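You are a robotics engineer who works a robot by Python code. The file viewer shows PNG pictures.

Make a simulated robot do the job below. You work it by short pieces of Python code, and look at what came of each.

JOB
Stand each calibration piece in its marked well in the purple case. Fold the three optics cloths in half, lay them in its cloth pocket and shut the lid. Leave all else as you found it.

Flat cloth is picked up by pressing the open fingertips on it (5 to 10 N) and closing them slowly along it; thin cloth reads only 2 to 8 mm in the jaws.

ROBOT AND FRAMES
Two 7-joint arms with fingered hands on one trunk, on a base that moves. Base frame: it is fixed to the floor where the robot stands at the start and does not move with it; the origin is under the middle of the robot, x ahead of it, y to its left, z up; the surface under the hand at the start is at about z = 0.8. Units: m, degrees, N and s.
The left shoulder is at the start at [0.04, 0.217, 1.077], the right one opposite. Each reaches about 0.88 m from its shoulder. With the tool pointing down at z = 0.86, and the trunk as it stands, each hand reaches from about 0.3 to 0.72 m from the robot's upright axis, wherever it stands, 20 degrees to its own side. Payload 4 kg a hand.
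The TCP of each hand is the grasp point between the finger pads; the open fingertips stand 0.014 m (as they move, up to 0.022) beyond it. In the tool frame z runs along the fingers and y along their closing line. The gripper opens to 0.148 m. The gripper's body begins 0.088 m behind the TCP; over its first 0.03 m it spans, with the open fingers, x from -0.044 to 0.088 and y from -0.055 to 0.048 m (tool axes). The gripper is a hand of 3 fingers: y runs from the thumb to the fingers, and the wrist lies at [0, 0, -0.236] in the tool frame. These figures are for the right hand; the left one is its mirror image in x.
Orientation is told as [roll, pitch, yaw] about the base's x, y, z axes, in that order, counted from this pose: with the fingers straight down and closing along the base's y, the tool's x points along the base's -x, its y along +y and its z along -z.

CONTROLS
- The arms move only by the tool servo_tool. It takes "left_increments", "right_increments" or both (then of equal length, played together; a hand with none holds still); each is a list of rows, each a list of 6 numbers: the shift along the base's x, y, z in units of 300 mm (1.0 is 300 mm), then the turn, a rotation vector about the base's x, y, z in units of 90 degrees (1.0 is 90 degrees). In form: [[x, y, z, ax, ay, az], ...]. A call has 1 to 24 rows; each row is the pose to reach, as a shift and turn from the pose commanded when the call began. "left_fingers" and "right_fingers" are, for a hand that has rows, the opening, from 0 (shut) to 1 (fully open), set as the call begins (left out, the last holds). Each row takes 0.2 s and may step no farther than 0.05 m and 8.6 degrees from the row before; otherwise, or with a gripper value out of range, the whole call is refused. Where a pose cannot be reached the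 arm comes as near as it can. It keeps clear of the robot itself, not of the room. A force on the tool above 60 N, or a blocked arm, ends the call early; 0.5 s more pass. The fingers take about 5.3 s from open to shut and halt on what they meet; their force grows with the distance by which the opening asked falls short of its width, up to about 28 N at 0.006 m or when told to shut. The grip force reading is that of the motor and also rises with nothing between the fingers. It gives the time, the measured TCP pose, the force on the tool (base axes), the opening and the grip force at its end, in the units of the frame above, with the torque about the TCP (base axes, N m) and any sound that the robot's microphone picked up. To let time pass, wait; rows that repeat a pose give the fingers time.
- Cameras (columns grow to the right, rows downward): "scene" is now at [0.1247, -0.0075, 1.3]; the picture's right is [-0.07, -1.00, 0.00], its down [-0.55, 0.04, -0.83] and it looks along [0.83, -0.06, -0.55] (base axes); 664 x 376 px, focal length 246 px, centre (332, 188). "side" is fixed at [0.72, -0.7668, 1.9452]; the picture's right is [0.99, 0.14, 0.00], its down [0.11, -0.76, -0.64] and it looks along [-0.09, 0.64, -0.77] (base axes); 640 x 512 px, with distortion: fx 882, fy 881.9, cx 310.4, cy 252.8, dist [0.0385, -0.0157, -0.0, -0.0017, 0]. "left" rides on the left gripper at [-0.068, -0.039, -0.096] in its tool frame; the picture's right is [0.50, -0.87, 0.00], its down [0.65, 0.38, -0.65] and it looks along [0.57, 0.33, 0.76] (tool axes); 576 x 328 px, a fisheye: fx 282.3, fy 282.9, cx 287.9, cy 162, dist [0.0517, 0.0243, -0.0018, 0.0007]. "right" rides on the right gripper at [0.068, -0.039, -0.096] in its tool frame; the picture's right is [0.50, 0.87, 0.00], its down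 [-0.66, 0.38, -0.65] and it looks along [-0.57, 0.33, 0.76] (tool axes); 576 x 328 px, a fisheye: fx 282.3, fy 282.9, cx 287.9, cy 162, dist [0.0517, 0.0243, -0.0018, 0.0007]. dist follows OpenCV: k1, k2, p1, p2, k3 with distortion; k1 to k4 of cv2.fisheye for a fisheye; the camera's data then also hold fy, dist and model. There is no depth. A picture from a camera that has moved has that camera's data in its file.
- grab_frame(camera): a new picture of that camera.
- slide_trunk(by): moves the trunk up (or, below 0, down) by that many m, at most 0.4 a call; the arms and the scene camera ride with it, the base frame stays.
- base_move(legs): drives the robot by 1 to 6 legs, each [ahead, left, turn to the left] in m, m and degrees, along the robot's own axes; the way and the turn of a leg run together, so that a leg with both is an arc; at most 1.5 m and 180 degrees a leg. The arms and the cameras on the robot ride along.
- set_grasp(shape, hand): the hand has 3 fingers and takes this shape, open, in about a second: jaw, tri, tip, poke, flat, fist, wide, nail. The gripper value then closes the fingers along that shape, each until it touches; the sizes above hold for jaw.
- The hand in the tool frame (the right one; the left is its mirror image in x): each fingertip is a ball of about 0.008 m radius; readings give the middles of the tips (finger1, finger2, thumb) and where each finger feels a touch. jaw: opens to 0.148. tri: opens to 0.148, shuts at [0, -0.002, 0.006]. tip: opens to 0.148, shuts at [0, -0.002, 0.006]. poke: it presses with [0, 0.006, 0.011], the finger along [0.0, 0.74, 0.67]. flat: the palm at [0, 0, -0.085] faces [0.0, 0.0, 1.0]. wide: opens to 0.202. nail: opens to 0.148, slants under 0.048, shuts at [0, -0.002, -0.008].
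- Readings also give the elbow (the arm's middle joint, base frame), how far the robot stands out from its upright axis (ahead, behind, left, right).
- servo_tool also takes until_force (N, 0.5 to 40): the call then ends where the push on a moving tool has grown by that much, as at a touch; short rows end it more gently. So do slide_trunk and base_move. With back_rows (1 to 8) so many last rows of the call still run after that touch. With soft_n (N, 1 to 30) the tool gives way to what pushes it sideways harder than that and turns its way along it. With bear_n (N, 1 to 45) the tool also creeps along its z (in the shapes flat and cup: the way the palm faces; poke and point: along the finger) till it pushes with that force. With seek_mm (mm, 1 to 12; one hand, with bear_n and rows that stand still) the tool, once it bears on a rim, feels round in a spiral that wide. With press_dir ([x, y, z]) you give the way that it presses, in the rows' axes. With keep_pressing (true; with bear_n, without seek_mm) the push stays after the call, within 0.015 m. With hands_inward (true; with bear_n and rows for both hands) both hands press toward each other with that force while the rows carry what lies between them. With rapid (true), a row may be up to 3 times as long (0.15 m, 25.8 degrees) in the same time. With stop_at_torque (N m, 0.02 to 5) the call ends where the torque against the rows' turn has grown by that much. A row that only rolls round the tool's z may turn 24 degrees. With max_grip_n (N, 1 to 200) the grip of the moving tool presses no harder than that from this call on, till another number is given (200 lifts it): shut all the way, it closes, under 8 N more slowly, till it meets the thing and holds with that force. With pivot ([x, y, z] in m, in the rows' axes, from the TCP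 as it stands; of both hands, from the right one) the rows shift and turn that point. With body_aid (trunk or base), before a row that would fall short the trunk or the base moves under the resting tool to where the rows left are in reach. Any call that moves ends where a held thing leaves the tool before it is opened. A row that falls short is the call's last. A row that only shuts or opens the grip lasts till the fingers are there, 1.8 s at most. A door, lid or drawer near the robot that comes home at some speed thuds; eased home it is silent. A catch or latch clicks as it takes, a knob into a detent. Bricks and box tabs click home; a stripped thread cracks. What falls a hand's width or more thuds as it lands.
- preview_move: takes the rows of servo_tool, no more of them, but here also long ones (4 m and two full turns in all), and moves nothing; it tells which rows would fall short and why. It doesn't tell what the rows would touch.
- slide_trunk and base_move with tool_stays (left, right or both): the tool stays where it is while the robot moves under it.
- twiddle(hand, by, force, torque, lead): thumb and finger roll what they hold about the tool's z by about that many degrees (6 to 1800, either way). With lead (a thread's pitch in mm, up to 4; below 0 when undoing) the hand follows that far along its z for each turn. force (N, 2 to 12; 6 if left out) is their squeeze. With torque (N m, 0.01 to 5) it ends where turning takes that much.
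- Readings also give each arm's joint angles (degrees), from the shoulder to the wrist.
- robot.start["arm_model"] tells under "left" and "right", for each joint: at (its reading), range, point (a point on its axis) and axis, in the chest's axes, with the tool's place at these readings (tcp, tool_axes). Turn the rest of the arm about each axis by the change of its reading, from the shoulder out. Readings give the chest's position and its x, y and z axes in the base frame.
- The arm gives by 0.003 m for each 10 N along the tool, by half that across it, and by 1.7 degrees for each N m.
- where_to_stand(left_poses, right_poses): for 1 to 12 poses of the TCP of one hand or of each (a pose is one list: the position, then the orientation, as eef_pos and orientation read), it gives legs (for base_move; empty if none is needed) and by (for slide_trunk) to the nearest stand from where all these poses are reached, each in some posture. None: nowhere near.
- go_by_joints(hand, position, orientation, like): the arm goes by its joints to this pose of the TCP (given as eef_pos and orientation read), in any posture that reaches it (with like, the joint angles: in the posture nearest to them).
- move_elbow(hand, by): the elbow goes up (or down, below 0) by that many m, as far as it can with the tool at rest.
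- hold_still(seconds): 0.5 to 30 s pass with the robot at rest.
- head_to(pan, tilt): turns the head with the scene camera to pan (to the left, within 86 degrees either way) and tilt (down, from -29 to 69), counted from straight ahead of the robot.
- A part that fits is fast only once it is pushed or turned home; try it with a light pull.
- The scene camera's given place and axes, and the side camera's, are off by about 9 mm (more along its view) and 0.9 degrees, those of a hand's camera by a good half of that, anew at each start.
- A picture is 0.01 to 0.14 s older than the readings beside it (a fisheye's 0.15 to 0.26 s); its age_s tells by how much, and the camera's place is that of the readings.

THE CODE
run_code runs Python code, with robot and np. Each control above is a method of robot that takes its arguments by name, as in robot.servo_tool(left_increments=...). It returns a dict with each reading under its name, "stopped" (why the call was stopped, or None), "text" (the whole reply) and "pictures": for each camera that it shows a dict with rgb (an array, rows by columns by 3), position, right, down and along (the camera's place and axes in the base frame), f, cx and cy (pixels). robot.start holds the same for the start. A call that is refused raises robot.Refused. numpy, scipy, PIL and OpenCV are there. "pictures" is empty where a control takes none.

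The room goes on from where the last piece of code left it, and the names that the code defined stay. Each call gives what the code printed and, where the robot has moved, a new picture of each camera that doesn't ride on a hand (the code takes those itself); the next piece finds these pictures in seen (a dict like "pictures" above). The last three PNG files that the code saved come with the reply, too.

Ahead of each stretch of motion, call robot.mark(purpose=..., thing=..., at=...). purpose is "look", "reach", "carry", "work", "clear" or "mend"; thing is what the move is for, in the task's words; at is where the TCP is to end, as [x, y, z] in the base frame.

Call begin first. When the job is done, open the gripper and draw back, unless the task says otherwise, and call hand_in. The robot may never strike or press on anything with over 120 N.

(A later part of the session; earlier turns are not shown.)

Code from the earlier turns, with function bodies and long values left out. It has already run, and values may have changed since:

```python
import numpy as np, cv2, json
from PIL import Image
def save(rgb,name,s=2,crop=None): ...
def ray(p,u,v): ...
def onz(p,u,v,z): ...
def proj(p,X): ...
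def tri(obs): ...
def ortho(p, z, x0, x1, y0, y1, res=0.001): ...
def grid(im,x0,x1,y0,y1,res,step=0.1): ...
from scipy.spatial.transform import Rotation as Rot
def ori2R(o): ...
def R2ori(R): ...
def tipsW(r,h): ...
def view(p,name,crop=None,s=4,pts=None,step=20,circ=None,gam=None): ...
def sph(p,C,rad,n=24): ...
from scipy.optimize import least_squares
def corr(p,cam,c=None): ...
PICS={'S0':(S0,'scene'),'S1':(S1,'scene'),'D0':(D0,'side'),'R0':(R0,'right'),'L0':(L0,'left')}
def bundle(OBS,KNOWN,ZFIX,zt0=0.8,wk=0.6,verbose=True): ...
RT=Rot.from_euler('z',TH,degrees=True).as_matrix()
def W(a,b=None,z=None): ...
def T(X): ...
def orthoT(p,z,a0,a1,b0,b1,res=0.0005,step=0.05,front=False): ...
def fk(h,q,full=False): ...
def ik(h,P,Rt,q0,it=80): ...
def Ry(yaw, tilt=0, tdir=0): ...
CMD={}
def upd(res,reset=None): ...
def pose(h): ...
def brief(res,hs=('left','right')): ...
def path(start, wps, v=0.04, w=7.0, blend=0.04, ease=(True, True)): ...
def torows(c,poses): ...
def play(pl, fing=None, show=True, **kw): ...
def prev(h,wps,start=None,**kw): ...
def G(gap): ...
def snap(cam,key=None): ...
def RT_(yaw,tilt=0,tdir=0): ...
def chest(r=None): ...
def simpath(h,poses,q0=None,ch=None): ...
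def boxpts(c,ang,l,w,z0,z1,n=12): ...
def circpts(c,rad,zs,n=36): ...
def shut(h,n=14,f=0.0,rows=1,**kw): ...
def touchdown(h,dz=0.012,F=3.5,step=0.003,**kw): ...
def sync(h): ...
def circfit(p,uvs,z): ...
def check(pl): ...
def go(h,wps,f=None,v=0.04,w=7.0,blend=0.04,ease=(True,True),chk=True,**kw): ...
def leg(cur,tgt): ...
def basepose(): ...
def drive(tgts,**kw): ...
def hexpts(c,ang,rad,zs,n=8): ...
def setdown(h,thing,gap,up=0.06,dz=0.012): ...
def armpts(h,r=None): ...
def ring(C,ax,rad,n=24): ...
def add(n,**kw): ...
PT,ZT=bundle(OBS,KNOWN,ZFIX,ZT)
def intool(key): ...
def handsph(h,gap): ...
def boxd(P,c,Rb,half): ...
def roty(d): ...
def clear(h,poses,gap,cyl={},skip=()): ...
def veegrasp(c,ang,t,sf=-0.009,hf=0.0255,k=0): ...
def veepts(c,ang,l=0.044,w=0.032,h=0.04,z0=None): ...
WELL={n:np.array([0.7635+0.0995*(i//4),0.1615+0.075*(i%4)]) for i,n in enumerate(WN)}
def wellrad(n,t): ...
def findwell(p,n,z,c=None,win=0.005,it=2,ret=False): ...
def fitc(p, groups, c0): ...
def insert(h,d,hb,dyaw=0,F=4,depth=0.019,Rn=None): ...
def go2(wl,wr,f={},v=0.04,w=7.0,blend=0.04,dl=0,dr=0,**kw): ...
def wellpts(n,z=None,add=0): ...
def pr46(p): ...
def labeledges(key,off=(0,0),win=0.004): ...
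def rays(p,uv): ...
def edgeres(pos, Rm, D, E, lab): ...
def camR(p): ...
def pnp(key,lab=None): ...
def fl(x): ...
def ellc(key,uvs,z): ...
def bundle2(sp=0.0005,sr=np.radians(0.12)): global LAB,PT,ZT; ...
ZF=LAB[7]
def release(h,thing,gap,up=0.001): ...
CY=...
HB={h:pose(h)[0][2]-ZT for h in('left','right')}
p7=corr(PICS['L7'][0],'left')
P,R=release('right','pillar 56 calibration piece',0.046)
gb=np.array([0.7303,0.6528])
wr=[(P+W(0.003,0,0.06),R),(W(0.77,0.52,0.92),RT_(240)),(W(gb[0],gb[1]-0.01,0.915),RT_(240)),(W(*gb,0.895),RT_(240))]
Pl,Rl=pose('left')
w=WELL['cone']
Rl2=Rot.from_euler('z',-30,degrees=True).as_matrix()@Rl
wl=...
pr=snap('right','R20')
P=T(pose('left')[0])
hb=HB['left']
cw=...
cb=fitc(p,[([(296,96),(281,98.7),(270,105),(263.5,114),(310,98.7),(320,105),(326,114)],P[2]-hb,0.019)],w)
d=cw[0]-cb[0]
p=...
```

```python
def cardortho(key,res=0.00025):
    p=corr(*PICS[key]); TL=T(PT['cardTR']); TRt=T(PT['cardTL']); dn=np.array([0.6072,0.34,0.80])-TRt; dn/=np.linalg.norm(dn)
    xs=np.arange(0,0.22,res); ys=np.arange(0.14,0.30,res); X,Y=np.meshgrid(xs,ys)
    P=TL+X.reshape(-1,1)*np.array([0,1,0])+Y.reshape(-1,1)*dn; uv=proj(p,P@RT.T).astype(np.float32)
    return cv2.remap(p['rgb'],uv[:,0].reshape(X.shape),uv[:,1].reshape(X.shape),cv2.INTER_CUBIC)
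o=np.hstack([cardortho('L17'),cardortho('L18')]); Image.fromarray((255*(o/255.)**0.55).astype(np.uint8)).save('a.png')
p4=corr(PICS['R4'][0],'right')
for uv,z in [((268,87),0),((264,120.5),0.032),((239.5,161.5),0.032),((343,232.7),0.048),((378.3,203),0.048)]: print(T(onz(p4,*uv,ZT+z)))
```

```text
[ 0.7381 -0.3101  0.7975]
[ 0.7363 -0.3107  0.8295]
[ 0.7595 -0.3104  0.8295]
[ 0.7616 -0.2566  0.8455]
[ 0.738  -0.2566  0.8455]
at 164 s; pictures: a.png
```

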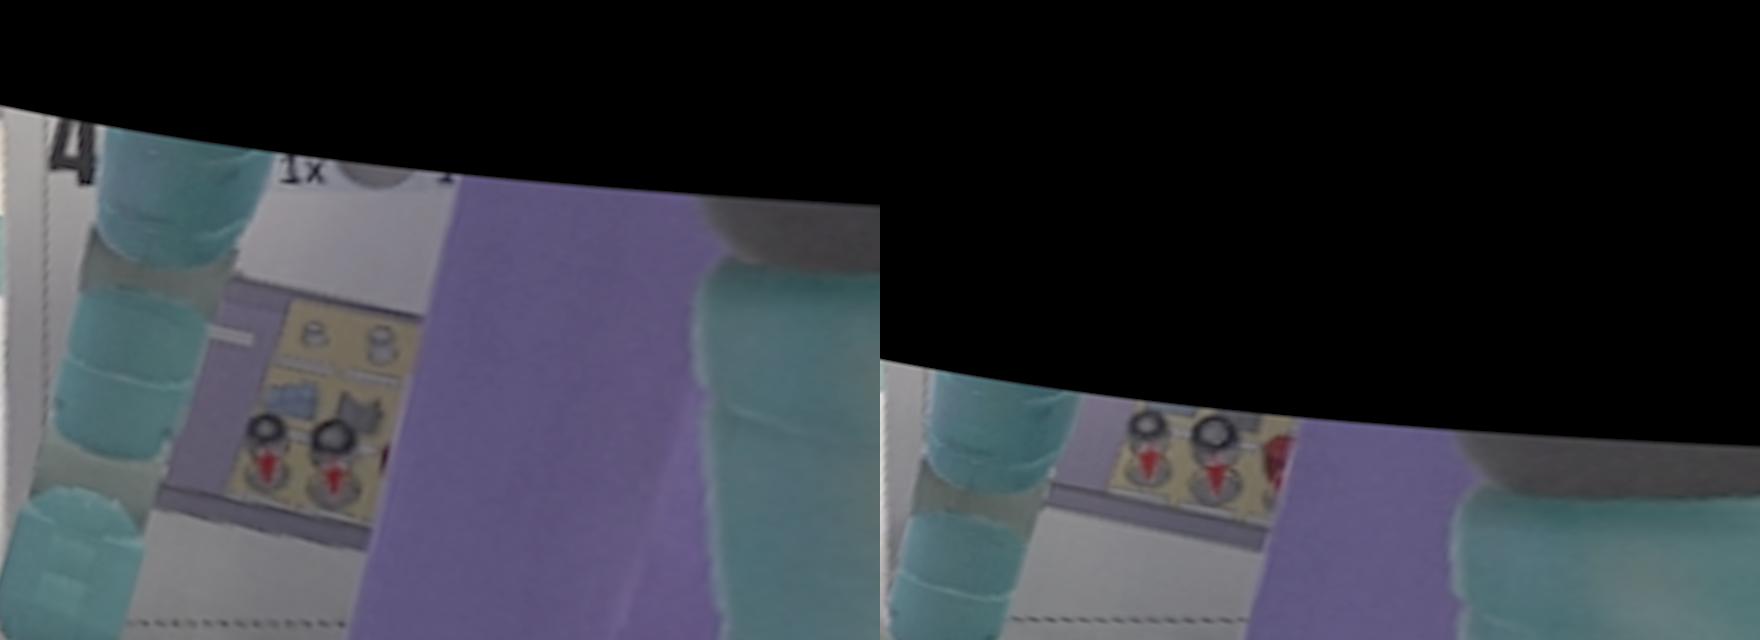

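```python
P,R=release('left','cone calibration piece',0.047,up=0.002)
CY['cone']=(*WELL['cone'],0.019,0.868)
gs=np.array([0.7484,-0.2956]); gb=np.array([0.7308,0.6516])
wl=[(P+W(0.003,0,0.062),R),(W(0.83,0.30,0.925),RT_(335)),(W(0.82,-0.12,0.92),RT_(352)),(W(gs[0]+0.005,gs[1]+0.01,0.905),RT_(-2)),(W(*gs,0.885),RT_(-2))]
print(clear('left',path(pose('left'),wl,blend=0.03)[1:],0.05,CY))
robot.mark(purpose='reach',thing='steps and ball 25 calibration pieces',at=list(W(*gs,0.8285)))
sync('left'); sync('right')
pl_={'left':path(CMD['left'],wl,v=0.045,blend=0.03),'right':[CMD['right']]*8+path(CMD['right'],[(W(*gb,0.8457),RT_(240))],v=0.008)}; check(pl_)
play(pl_,{'left':G(0.05)})
pl=snap('left','L22'); 
def stepspts(c,ang,z0=None):
    z0=ZT if z0 is None else z0
    u=np.array([np.cos(np.radians(ang)),np.sin(np.radians(ang))]); c=np.array(c)
    return np.vstack([boxpts(c,ang,0.054,0.024,z0,z0),boxpts(c+0.018*u,ang,0.018,0.024,z0+0.048,z0+0.048,6),boxpts(c-0.018*u,ang,0.018,0.024,z0+0.032,z0+0.032,6)])
view(pl,'a.png',(200,20,380,180),7,proj(pl,stepspts((0.7488,-0.2836),88)),step=10,gam=0.7)
pr=snap('right','R21'); view(pr,'b.png',(200,50,360,200),7,np.vstack([proj(pr,boxpts(gb,-1.5,0.026,0.026,ZT,ZT+0.029)),sph(pr,W(*gb,0.840),0.0125)]),step=10)
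```

```text
{'lid': (0.0469, 8), 'card': (0.1642, 30), 'case': (0.0513, 13), 'table': (0.073, 0), 'ring28': (0.0642, 13), 'p36': (0.0646, 0), 'p46': (0.0567, 0), 'ball25': (0.2099, 5), 'prism': (0.2972, 7), 'vee': (0.1737, 4), 'p56': (0.0267, 26), 'cone': (0.0173, 0)}
t 170.5 stopped: None base [1.3266, -0.1998, 160.7] chest z 1.0778
  left T [ 0.7484 -0.2964  0.8849] ori [0.0, 0.0, -21.5] F [-0.3, 0.4, 0.2] M [-0.06, -0.05, 0.02] gap 0.048 grip 0.1
    q [100.0, 49.8, -103.8, 41.9, -116.7, 110.1, 43.7] elbow T [ 1.0235 -0.2242  1.116 ] tips [[-0.0285, 0.0166, 0.0056], [0.0293, 0.0172, 0.0057], [-0.0004, -0.033, 0.0071]]
  right T [0.731 0.652 0.846] ori [-0.1, -0.1, -139.8] F [0.1, -0.9, 0.6] M [0.16, 0.02, 0.02] gap 0.0458 grip 0.2
    q [103.1, 46.0, -114.7, 67.7, -104.2, 94.7, 20.4] elbow T [1.0068 0.713  1.128 ] tips [[0.0272, 0.0152, 0.0057], [-0.0272, 0.0158, 0.0063], [-0.0005, -0.0317, 0.0057]]
  > left joints allow a turn about the tool's z of: [210.0, -130.0]
  > right joints allow a turn about the tool's z of: [170.0, -190.0]
at 171 s; pictures: scene, side, a.png, b.png
```

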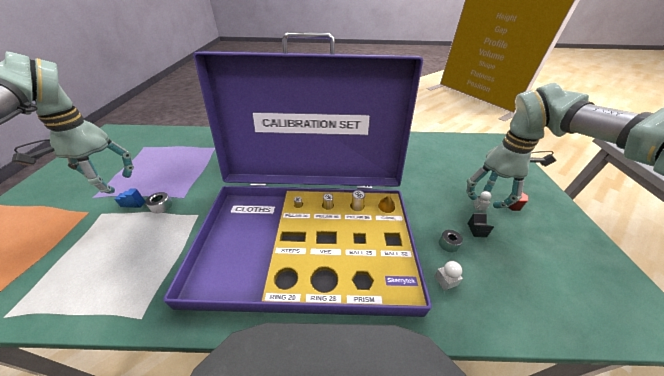

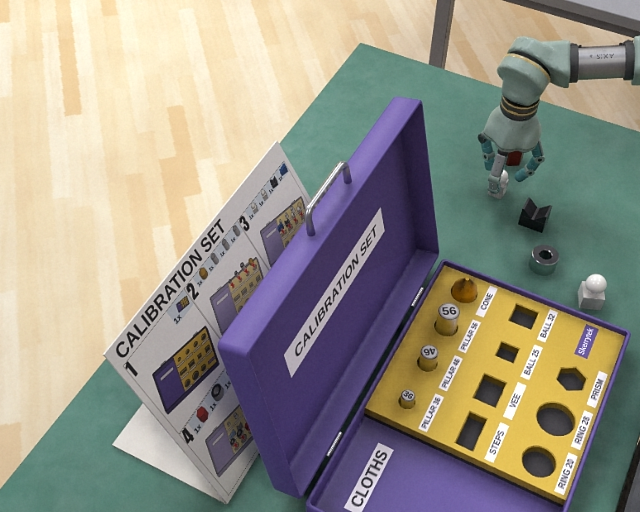

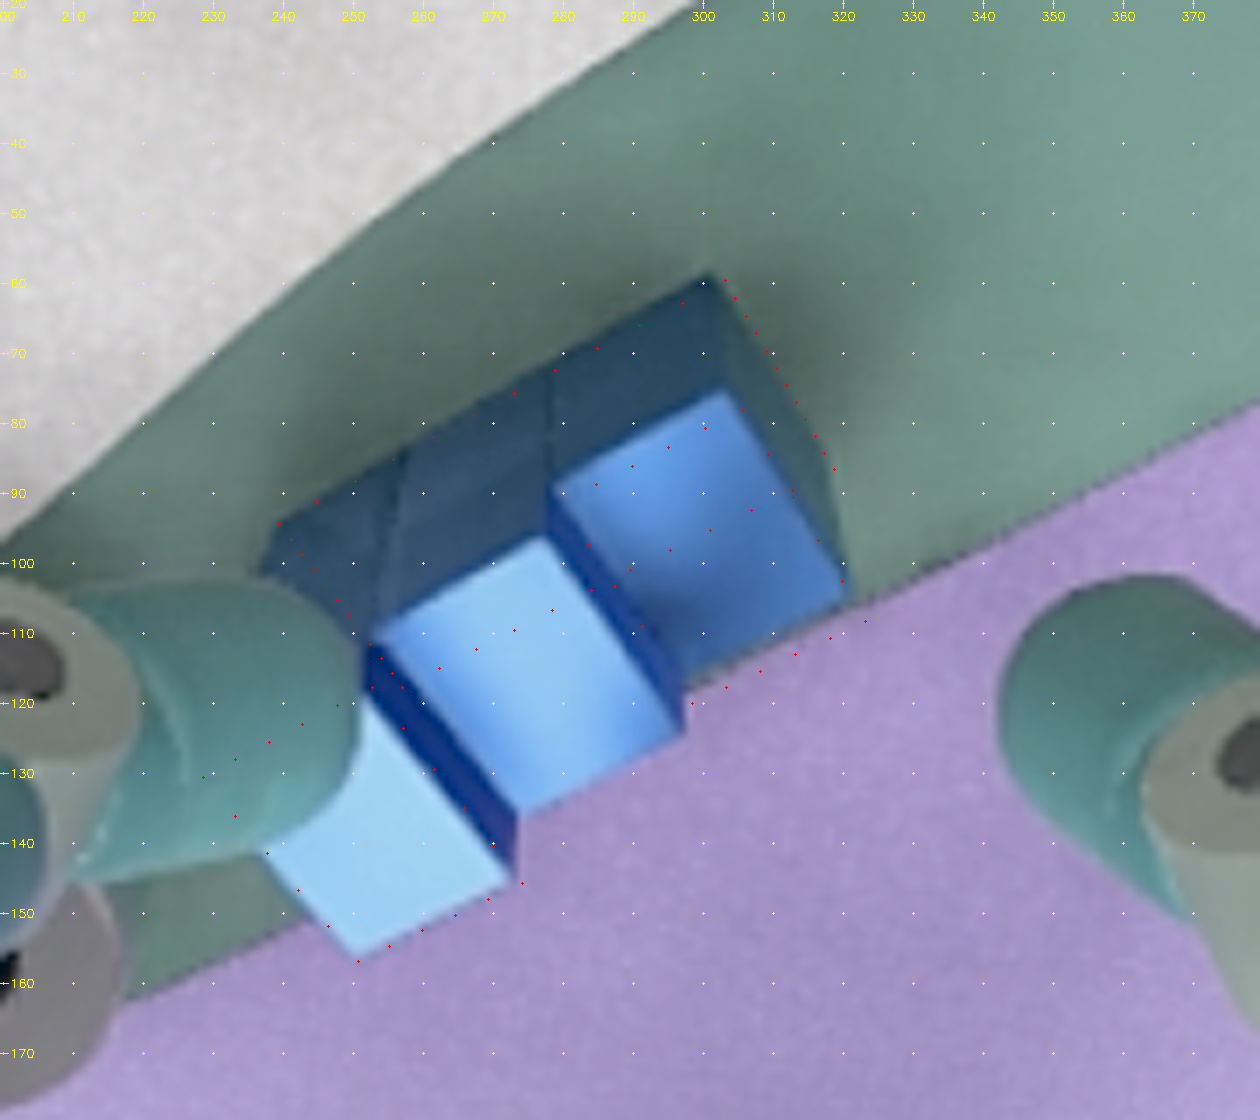

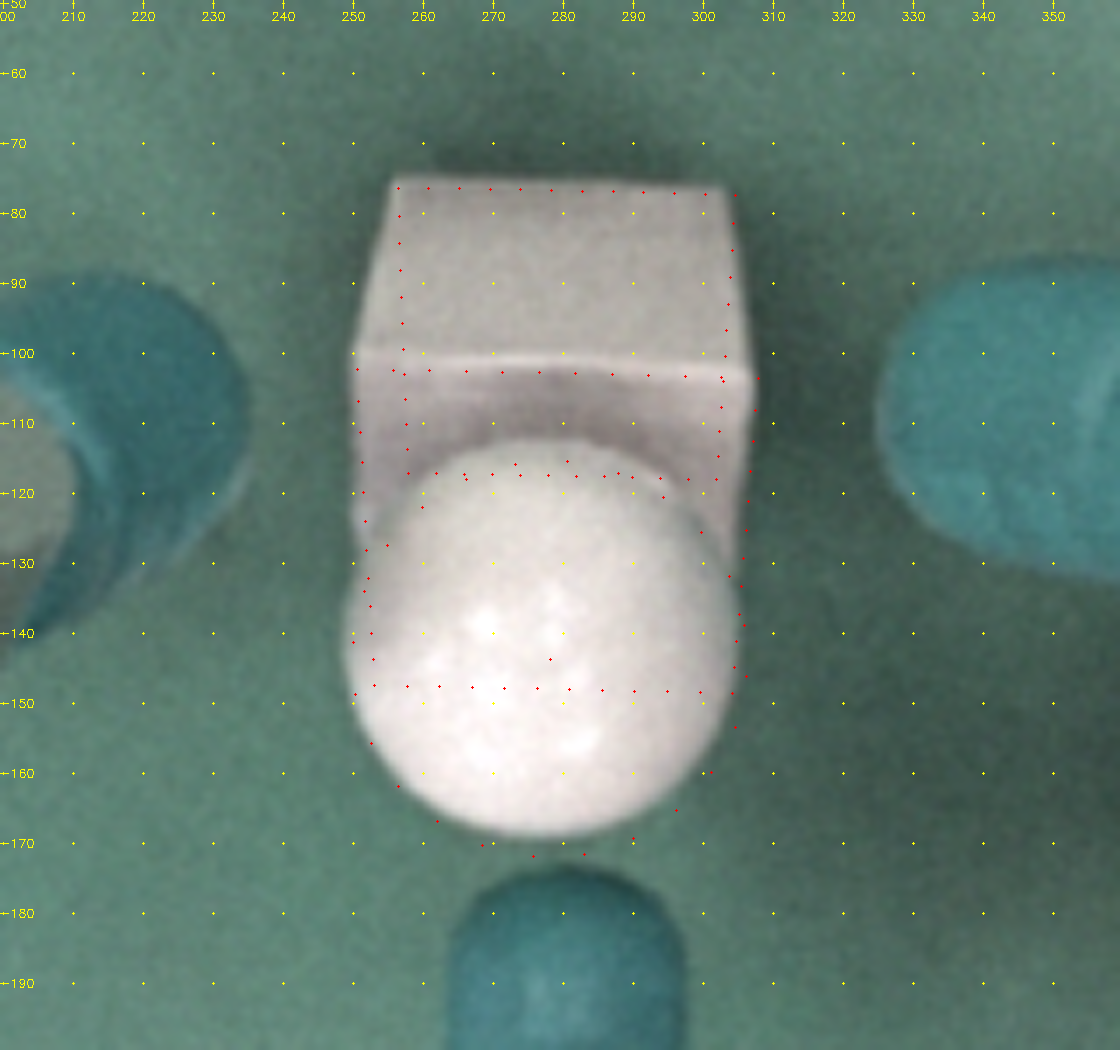

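```python
sync('left'); sync('right')
pl_={'left':path(CMD['left'],[(W(0.7486,-0.2955,0.828),RT_(-2))],v=0.02),'right':[(W(0.7305,0.6524,0.8457),RT_(240))]}
play(pl_,show=False)
play({h:[CMD[h]]*3 for h in('left','right')},{'left':0,'right':0},max_grip_n=13)
HB={h:pose(h)[0][2]-ZT for h in('left','right')}; print(HB)
pl=snap('left','L23'); pr=snap('right','R22')
view(pl,'a.png',(200,60,380,260),6,proj(pl,stepspts((0.7488,-0.2836),88)),step=10,gam=0.7)
view(pr,'b.png',(200,50,360,200),7,np.vstack([proj(pr,boxpts(gb,-1.5,0.026,0.026,ZT,ZT+0.029)),sph(pr,W(*gb,0.840),0.0125)]),step=10)
```

```text
t 173.6 stopped: None base [1.3266, -0.1998, 160.7] chest z 1.0778
  left T [ 0.7484 -0.2957  0.828 ] ori [0.0, 0.0, -21.5] F [0.1, -1.0, 0.5] M [0.13, 0.05, 0.01] gap 0.0224 grip 9.2
    q [92.8, 50.5, -100.7, 43.3, -114.6, 102.8, 47.9] elbow T [ 1.0245 -0.227   1.086 ] tips [[-0.0181, 0.0096, 0.0056], [0.0171, 0.0094, 0.0045], [0.0004, -0.0172, 0.0049]]
  right T [0.7306 0.6517 0.8452] ori [0.0, -0.1, -139.2] F [-0.2, -1.2, 0.8] M [0.21, -0.03, 0.01] gap 0.0198 grip 12.7
    q [103.0, 45.9, -114.8, 67.5, -104.2, 94.8, 19.8] elbow T [1.0058 0.7126 1.128 ] tips [[0.0144, 0.0079, 0.0048], [-0.014, 0.0092, 0.0052], [0.0002, -0.0172, 0.0051]]
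  > left_mean force: [-0.42, -0.55, 0.5]
  > left_touch: [[-0.0119, 0.0103, 0.0057], [0.0116, 0.0091, 0.0047], [-0.0001, -0.0111, 0.0053]]
  > right_mean force: [-0.24, -0.89, 0.73]
  > right_touch: [[0.011, 0.0063, 0.0047], [-0.0095, 0.0065, 0.0026], [0.0, -0.0119, 0.0026]]
  > left joints allow a turn about the tool's z of: [220.0, -130.0]
  > right joints allow a turn about the tool's z of: [160.0, -190.0]
{'left': np.float64(0.03047232430759128), 'right': np.float64(0.047672324307591274)}
at 174 s; pictures: scene, side, a.png, b.png
```

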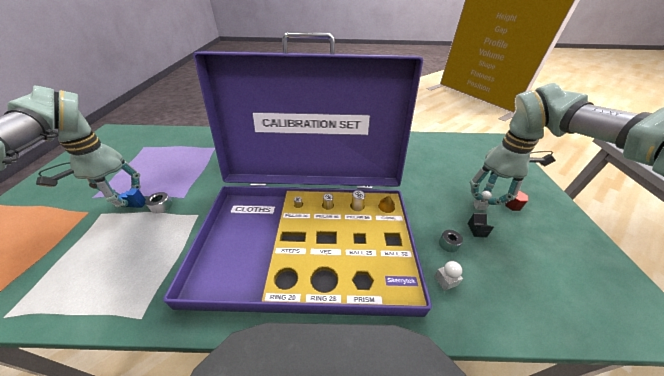

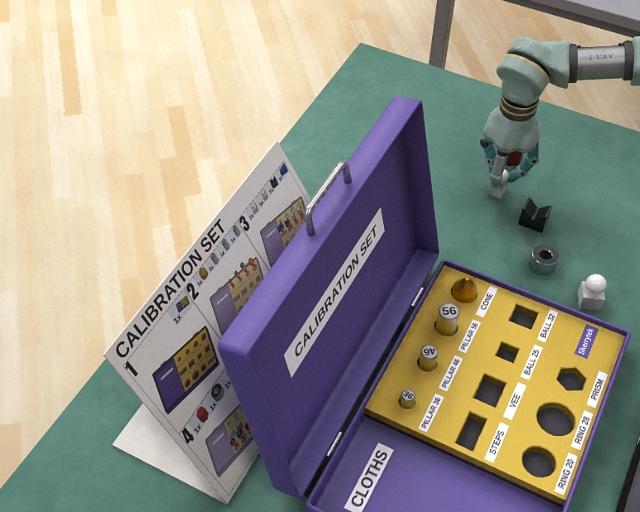

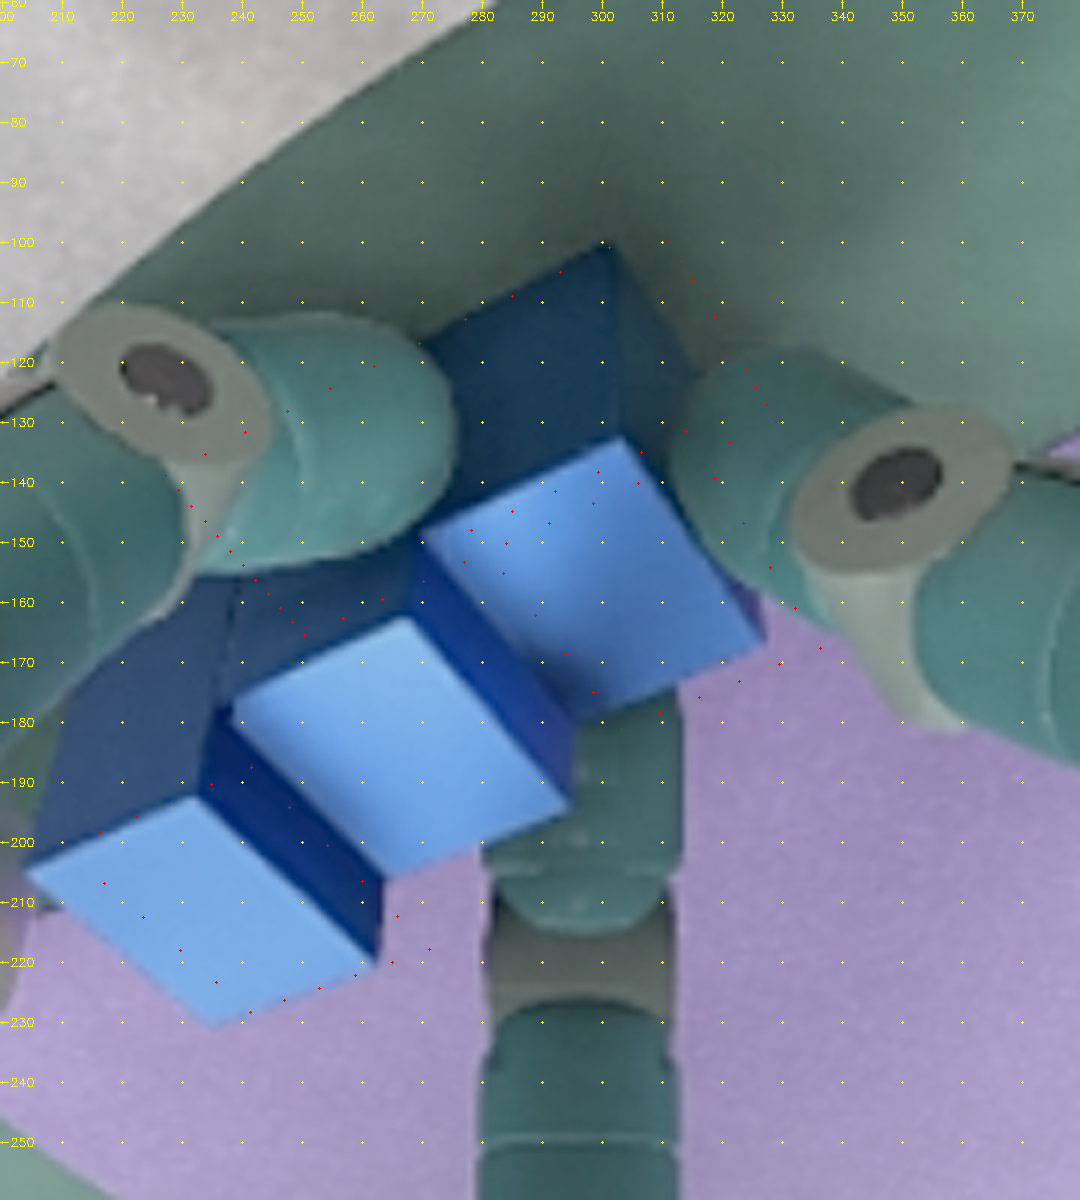

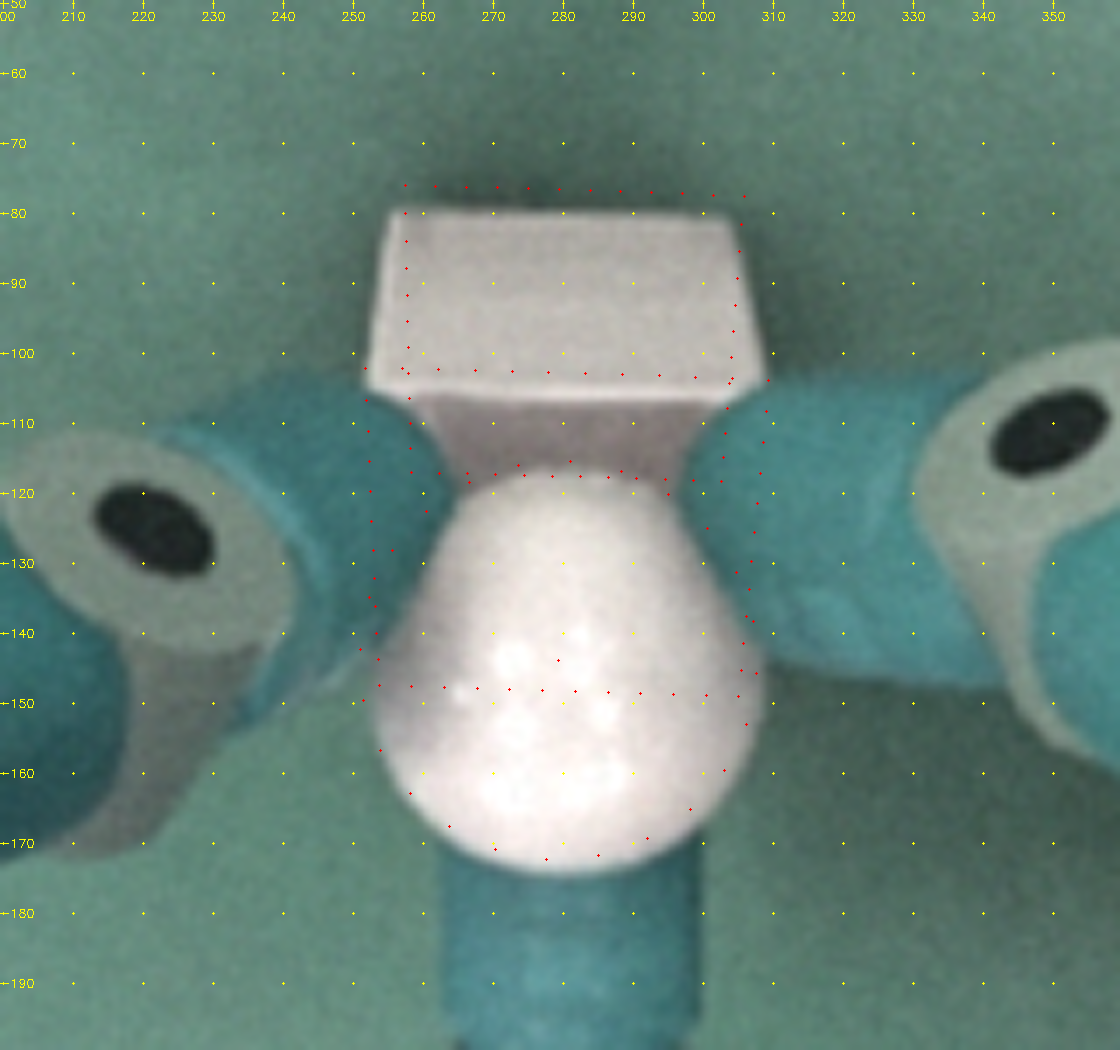

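```python
Pl,Rl=pose('left'); Pr,Rr=pose('right'); ws=WELL['steps']; wb=WELL['ball25']
Rz=lambda d:Rot.from_euler('z',d,degrees=True).as_matrix()
Rl2=Rz(2)@Rl; Rr2=Rz(1)@Rr
wl=[(Pl+[0,0,0.05],Rl),(W(0.82,-0.12,0.89),Rl2),(W(ws[0],ws[1]-0.03,0.89),Rl2),(W(ws[0],ws[1]-0.016,ZF+HB['left']+0.011),Rl2)]
wr=[(Pr+[0,0,0.06],Rr),(W(0.83,0.50,0.912),Rr2),(W(wb[0],wb[1]+0.02,0.91),Rr2),(W(wb[0],wb[1]+0.002,ZF+HB['right']+0.010),Rr2)]
CY.pop('ball25'); CY['ring20']=(0.855,0.526,0.022,0.828); CY['ball32']=(0.946,0.491,0.024,0.861)
print(clear('right',path(pose('right'),wr,blend=0.03),0.025,CY),clear('left',path(pose('left'),wl,blend=0.03),0.03,CY))
robot.mark(purpose='carry',thing='steps and ball 25 calibration pieces',at=list(W(*wb,ZF+HB['right']-0.016)))
go2(wl,wr,blend=0.03)
pl=snap('left','L24'); pr=snap('right','R23')
view(pl,'a.png',(190,60,370,250),7,proj(pl,wellpts('steps')),step=10,gam=0.7)
view(pr,'b.png',(210,45,350,190),8,proj(pr,wellpts('ball25')),step=10)
```

```text
{'lid': (0.1075, 34), 'card': (0.2308, 30), 'case': (0.0391, 0), 'table': (0.0524, 0), 'ring28': (0.452, 21), 'p36': (0.138, 18), 'p46': (0.0904, 17), 'prism': (0.0561, 28), 'vee': (0.0461, 1), 'p56': (0.0483, 30), 'cone': (0.0533, 29), 'ring20': (0.0684, 0), 'ball32': (0.0686, 4)} {'lid': (0.0839, 8), 'card': (0.1846, 4), 'case': (0.0229, 0), 'table': (0.0353, 0), 'ring28': (0.0378, 0), 'p36': (0.0513, 4), 'p46': (0.0729, 6), 'prism': (0.5512, 8), 'vee': (0.4057, 8), 'p56': (0.1264, 8), 'cone': (0.1933, 8), 'ring20': (0.3302, 7), 'ball32': (0.2875, 21)}
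rows 15 least hand distance 0.168
t 178.0 stopped: None base [1.3266, -0.1998, 160.7] chest z 1.0778
  left T [0.8637 0.1467 0.8708] ori [0.1, -0.2, -19.9] F [-0.2, 0.1, -1.4] M [-0.03, -0.04, 0.03] gap 0.0214 grip 12.9
    q [92.4, 29.9, -87.3, 109.7, -124.2, 113.6, 131.8] elbow T [ 0.9476 -0.1206  1.094 ] tips [[-0.0176, 0.0108, 0.0067], [0.016, 0.0101, 0.0053], [-0.0001, -0.015, 0.0051]]
  right T [0.8647 0.3147 0.8865] ori [0.0, 0.2, -138.3] F [0.1, -0.5, -0.4] M [0.1, 0.03, 0.01] gap 0.0195 grip 12.7
    q [105.2, 22.7, -101.7, 106.7, -107.8, 97.0, 81.2] elbow T [0.9383 0.5826 1.164 ] tips [[0.0144, 0.0079, 0.0048], [-0.0142, 0.0081, 0.0054], [0.0002, -0.0172, 0.0051]]
  > left_touch: [[-0.0128, 0.011, 0.0068], [0.0117, 0.0101, 0.0044], [-0.0006, -0.009, 0.0045]]
  > right_touch: [[0.0106, 0.0053, 0.0045], [-0.0097, 0.0049, 0.003], [-0.0007, -0.0121, 0.0031]]
  > left joints allow a turn about the tool's z of: [310.0, -70.0]
  > right joints allow a turn about the tool's z of: [120.0, -250.0]
at 178 s; pictures: scene, side, a.png, b.png
```

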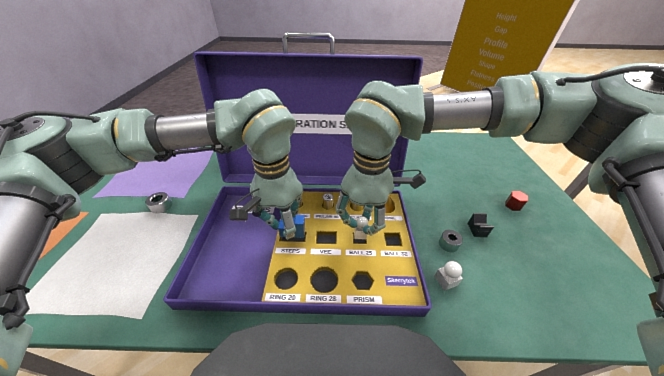

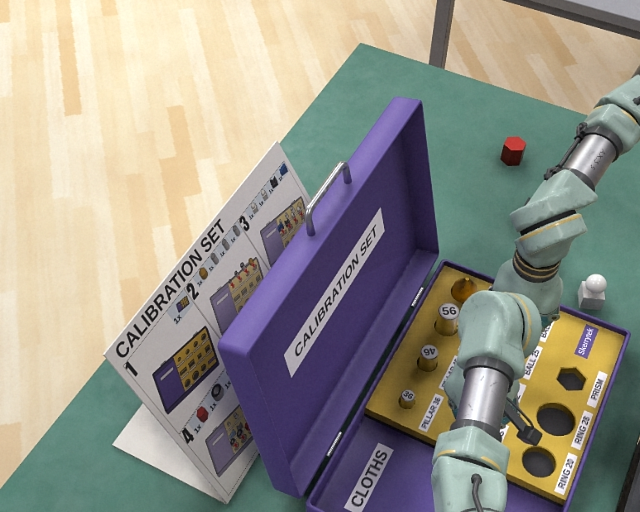

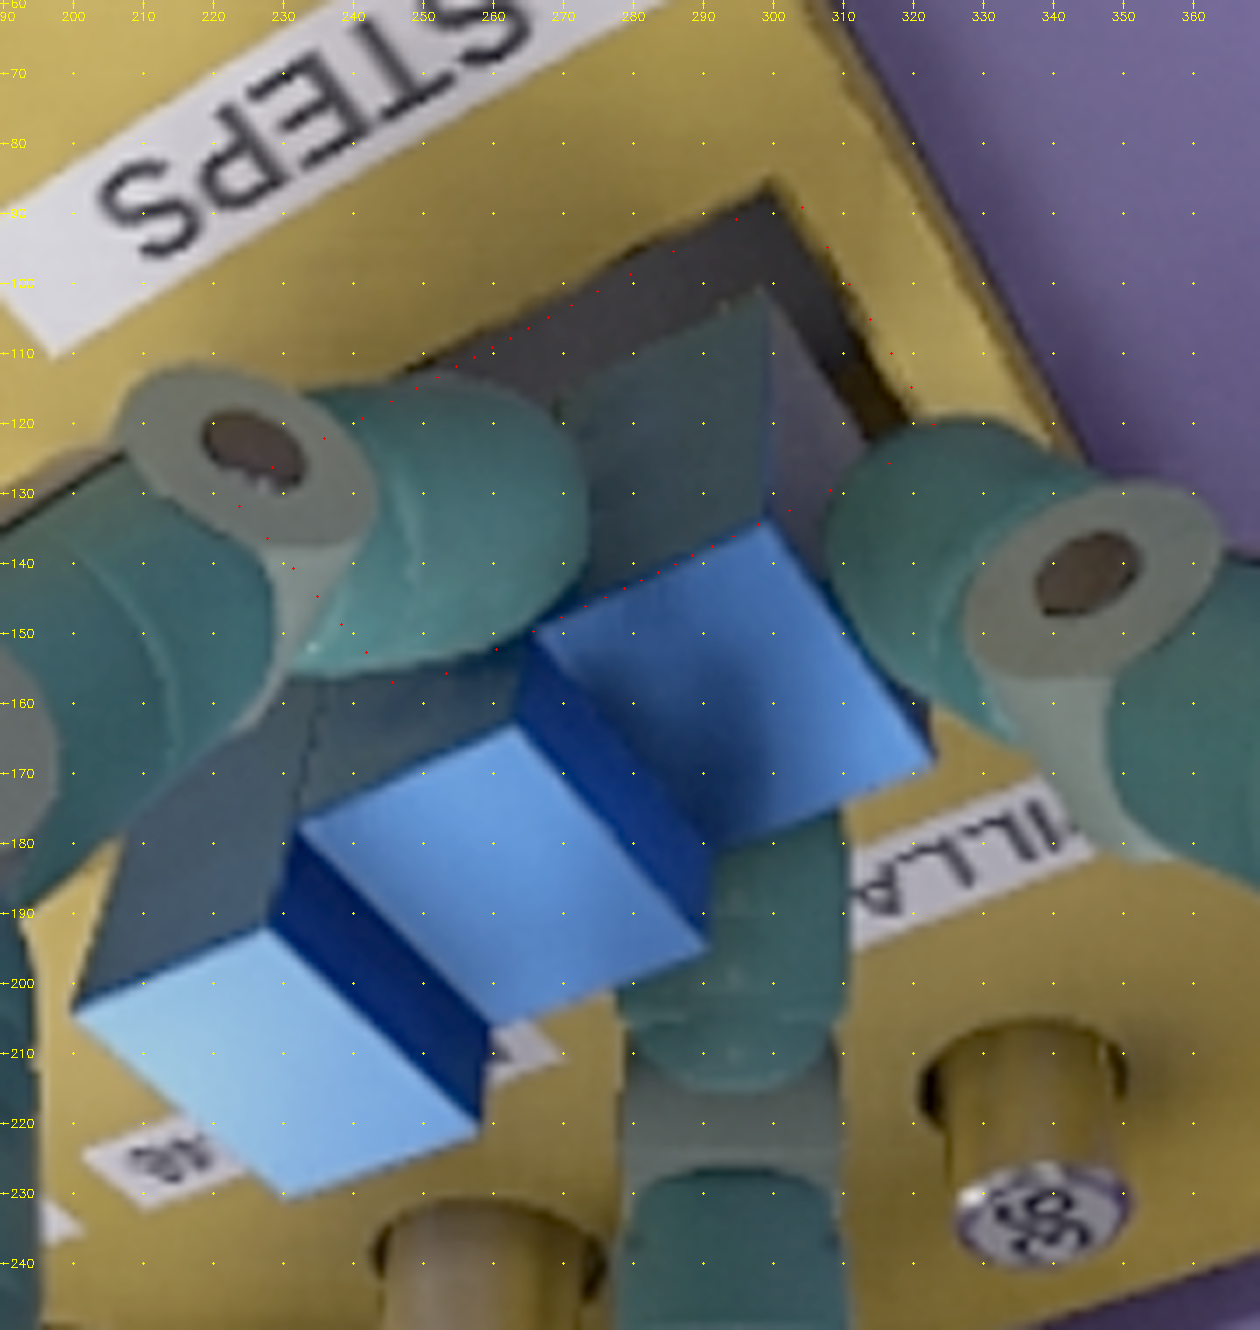

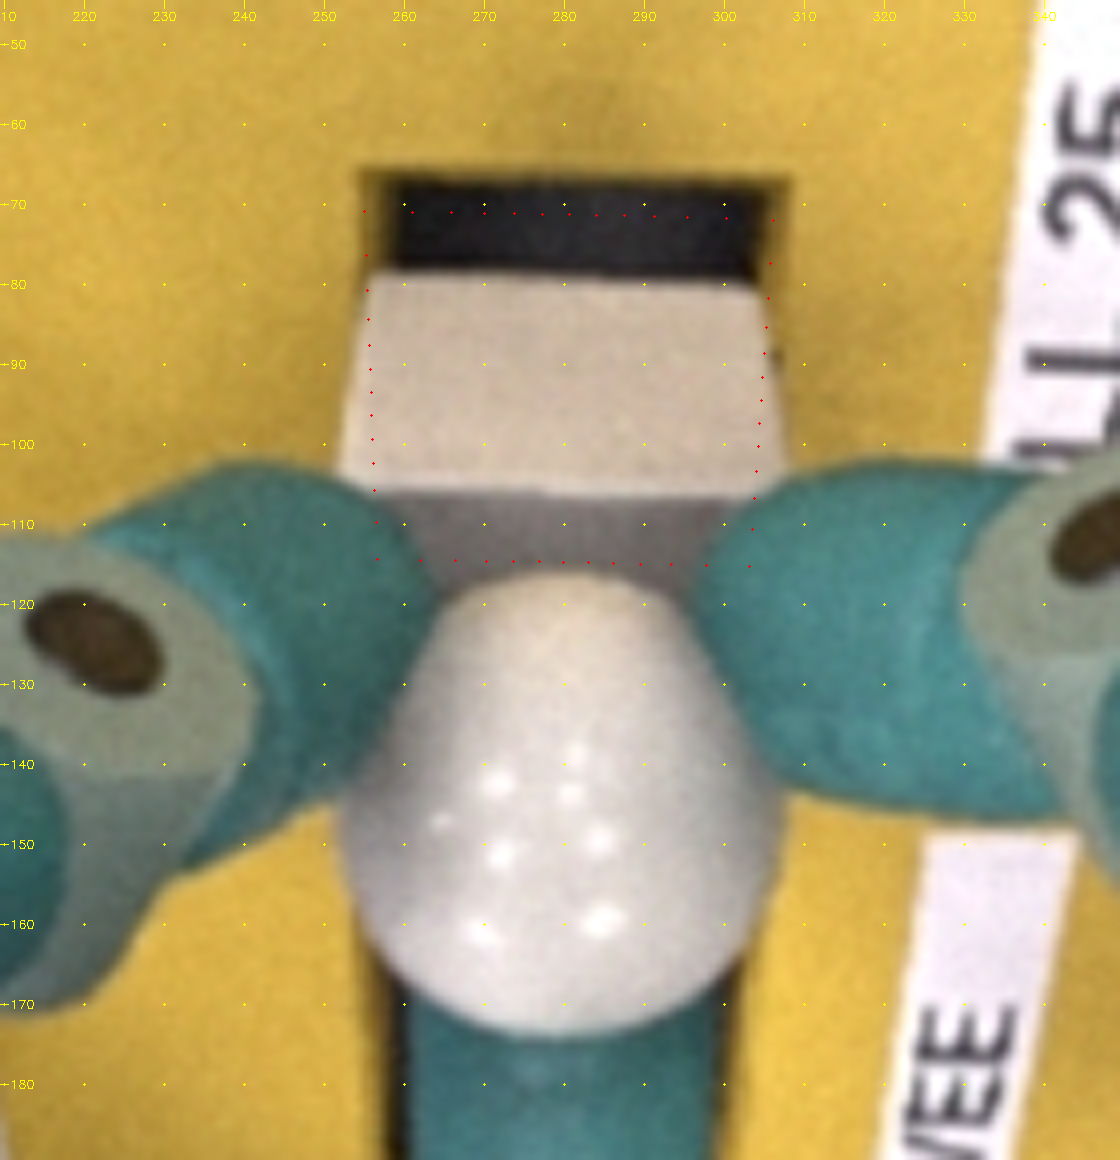

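```python
def fitpose(p,M,uv,c0,zs=0.0015,ts=4,yaw0=0):
    M=np.array(M,float); uv=np.array(uv,float); c0=np.array(c0,float)
    def f(x):
        X=(c0+x[:3]+M@(Rot.from_rotvec(x[3:]).as_matrix()@Rz(yaw0)).T)@RT.T
        return np.r_[(proj(p,X)-uv).ravel()/0.6,x[2]/zs,x[3:5]/np.radians(ts)]
    s=least_squares(f,np.zeros(6),x_scale=0.01); return c0+s.x[:3],np.degrees(s.x[3:]),np.round(s.fun[:-3]*0.6,1)
def stepsM(h1,h2,h3,l=0.054,w=0.024):
    a=w/2; b=-l/2; d=l/3
    return [(a,b,0),(a,b,h1),(-a,b,h1),(a,b+d,h1),(a,b+d,h2),(-a,b+d,h2),(a,b+2*d,h2),(a,b+2*d,h3),(-a,b+2*d,h3),(a,-b,h3),(-a,-b,h3)]
uv23=[(301,99.7),(303.3,132.3),(327.5,167),(270,148),(267.5,162.5),(294.5,194),(238.5,177),(232,192.3),(262.5,220.7),(203.5,205),(235.5,230.7)]
uv24=[(298.5,101),(299,133.7),(323.5,168.5),(266,149.5),(263,163),(291,195),(232.7,177.7),(228,192.3),(258,221.5),(200,204.5),(231,231.3)]
p23=corr(PICS['L23'][0],'left')
s=least_squares(lambda x:(proj(p23,(np.array([x[0],x[1],ZT])+np.array(stepsM(*x[3:]))@Rz(x[2]*100).T)@RT.T)-uv23).ravel(),[0.749,-0.28,0,0.03,0.039,0.048,0.054,0.024],x_scale=0.01); print(s.x,np.abs(s.fun).max()); dims=s.x[3:]
Pl=T(pose('left')[0]); Pr=T(pose('right')[0])
cs,rs,e=fitpose(pl,stepsM(*dims),uv24,[ws[0],ws[1],Pl[2]-HB['left']]); print('steps',cs,rs,np.abs(e).max())
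c1=T(onz(pl,299.5,86.3,ZF-0.0015)); c2=T(onz(pl,250,111.3,ZF-0.0015)); c3=T(onz(pl,318.7,119,ZF-0.0015)); print(c1,c2,c3,'well',ws)
wS=np.array([(c1[0]+c2[0])/2-0.013,(c1[1]+c3[1])/2+0.028]); print('well seen',wS,'d',wS-cs[:2])
# ball piece: foot corners, cube top corners, ball middle
h=0.013
Mb=[(-h,h,0),(h,h,0),(-h,h,0.029),(h,h,0.029),(0,0,0.0415)]
p21=corr(PICS['R21'][0],'right')
print('on table',fitpose(p21,Mb,[(255.7,74.7),(303,76.3),(250,99.7),(307,102.3),(277,140.7)],[0.7305,0.652,ZT]))
cb,rb,e=fitpose(pr,Mb,[(255.7,78.3),(304,80.3),(251.3,104),(308.7,104.7),(279.5,145.8)],[wb[0],wb[1],Pr[2]-HB['right']+0.002]); print('ball',cb,rb,e)
d1=T(onz(pr,254,65.3,ZF)); d2=T(onz(pr,309,66.5,ZF)); d3=T(onz(pr,281,66.8,ZF-0.0015)); print(d1,d2,d3)
wB=np.array([(d1[0]+d2[0])/2,d3[1]-0.014]); print('well seen',wB,wb,'d',wB-cb[:2])
```

```text
[ 0.7496 -0.2796 -0.0146  0.0301  0.0397  0.0491  0.0531  0.0234] 2.283232332205131
steps [0.8643 0.1639 0.8405] [-1.3404  0.9487  0.7344] 0.9
[0.8779 0.1359 0.8275] [0.8786 0.1692 0.8275] [0.8532 0.1364 0.8275] well [0.864  0.1627]
well seen [0.8653 0.1642] d [0.0009 0.0002]
on table (array([0.7299, 0.6522, 0.797 ]), array([-0.1072,  0.6105, -3.0193]), array([-0.4, -0.2,  0.4,  0.2, -0.1,  0.3,  0.1, -0. ,  0. , -0.3]))
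ball [0.8643 0.3142 0.8408] [-1.0546  1.2525 -0.8771] [-0.3  0.3  0.2 -0.4 -0.4  0.2  0.5  0.8 -0.1 -0.9]
[0.8496 0.3303 0.829 ] [0.8806 0.3303 0.829 ] [0.8648 0.329  0.8275]
well seen [0.8651 0.315 ] [0.8647 0.3124] d [0.0008 0.0009]
at 178 s; pictures: none, as the robot has not moved
```

```python
def insert2(h,c,rv,tgt,F=4,depth=0.019):
    P,R=pose(h); Rc=RT@Rot.from_rotvec(-np.radians(rv)).as_matrix()@RT.T
    off=Rc@(P-W(c)); Pn=W(tgt[0],tgt[1],c[2])+off
    return insert(h,T(Pn-P)[:2],off[2],F=F,depth=depth,Rn=Rc@R)
robot.mark(purpose='carry',thing='steps calibration piece',at=list(W(ws[0],ws[1]-0.016,0.844)))
insert2('left',cs,np.array([-1.0,0.7,1.2]),wS,depth=0.018)
robot.mark(purpose='carry',thing='ball 25 calibration piece',at=list(W(*wb,0.859)))
insert2('right',cb,np.array([-0.8,0.8,-0.7]),wB-[0,0.0003])
pl=snap('left','L25'); pr=snap('right','R24')
view(pl,'a.png',(190,60,370,250),5,step=10,gam=0.7)
view(pr,'b.png',(210,45,350,190),6,step=10)
```

```text
t 180.4 stopped: stopped in row 9 (left hand): the force on the tool changed by as much as was asked; the commanded pose now lies on the row's line, as far along as the tool got base [1.3266, -0.1998, 160.7] chest z 1.0778
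  left T [0.8633 0.1459 0.844 ] ori [1.2, -0.5, -20.9] F [-0.4, 0.1, -1.3] M [-0.05, -0.05, 0.04] gap 0.0224 grip 13.0
    q [88.9, 30.7, -87.8, 109.8, -125.6, 110.6, 131.6] elbow T [ 0.9493 -0.1253  1.074 ] tips [[-0.0175, 0.0109, 0.0047], [0.0173, 0.0105, 0.0056], [-0.0001, -0.015, 0.0051]]
  > left_touch: [[-0.0117, 0.0106, 0.0049], [0.0124, 0.0103, 0.0053], [0.0004, -0.0093, 0.0055]]
  > right_touch: [[0.0115, 0.0047, 0.0042], [-0.0098, 0.0047, 0.003], [0.0007, -0.0122, 0.003]]
  > left joints allow a turn about the tool's z of: [310.0, -70.0]
  > stopped in row 9 (left hand): the force on the tool changed by as much as was asked; the commanded pose now lies on the row's line, as far along as the tool got
foot below foam top: 0.0149
t 183.0 stopped: None base [1.3266, -0.1998, 160.7] chest z 1.0778
  right T [0.8649 0.3146 0.8572] ori [0.3, 1.2, -137.6] F [-0.7, -1.4, 3.4] M [0.15, -0.05, 0.01] gap 0.0198 grip 12.9
    q [102.3, 22.0, -103.3, 106.2, -109.7, 95.3, 81.6] elbow T [0.9324 0.5784 1.146 ] tips [[0.0135, 0.0083, 0.0053], [-0.0142, 0.0081, 0.0054], [-0.0001, -0.0174, 0.0055]]
  > left_touch: [[-0.0122, 0.0116, 0.0047], [0.0124, 0.0103, 0.0049], [-0.001, -0.0089, 0.0044]]
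  > right_touch: [[0.0111, 0.0052, 0.0069], [-0.0095, 0.0046, 0.0036], [0.0, -0.0118, 0.0028]]
  > right joints allow a turn about the tool's z of: [120.0, -250.0]
foot below foam top: 0.0174
at 183 s; pictures: scene, side, a.png, b.png
```

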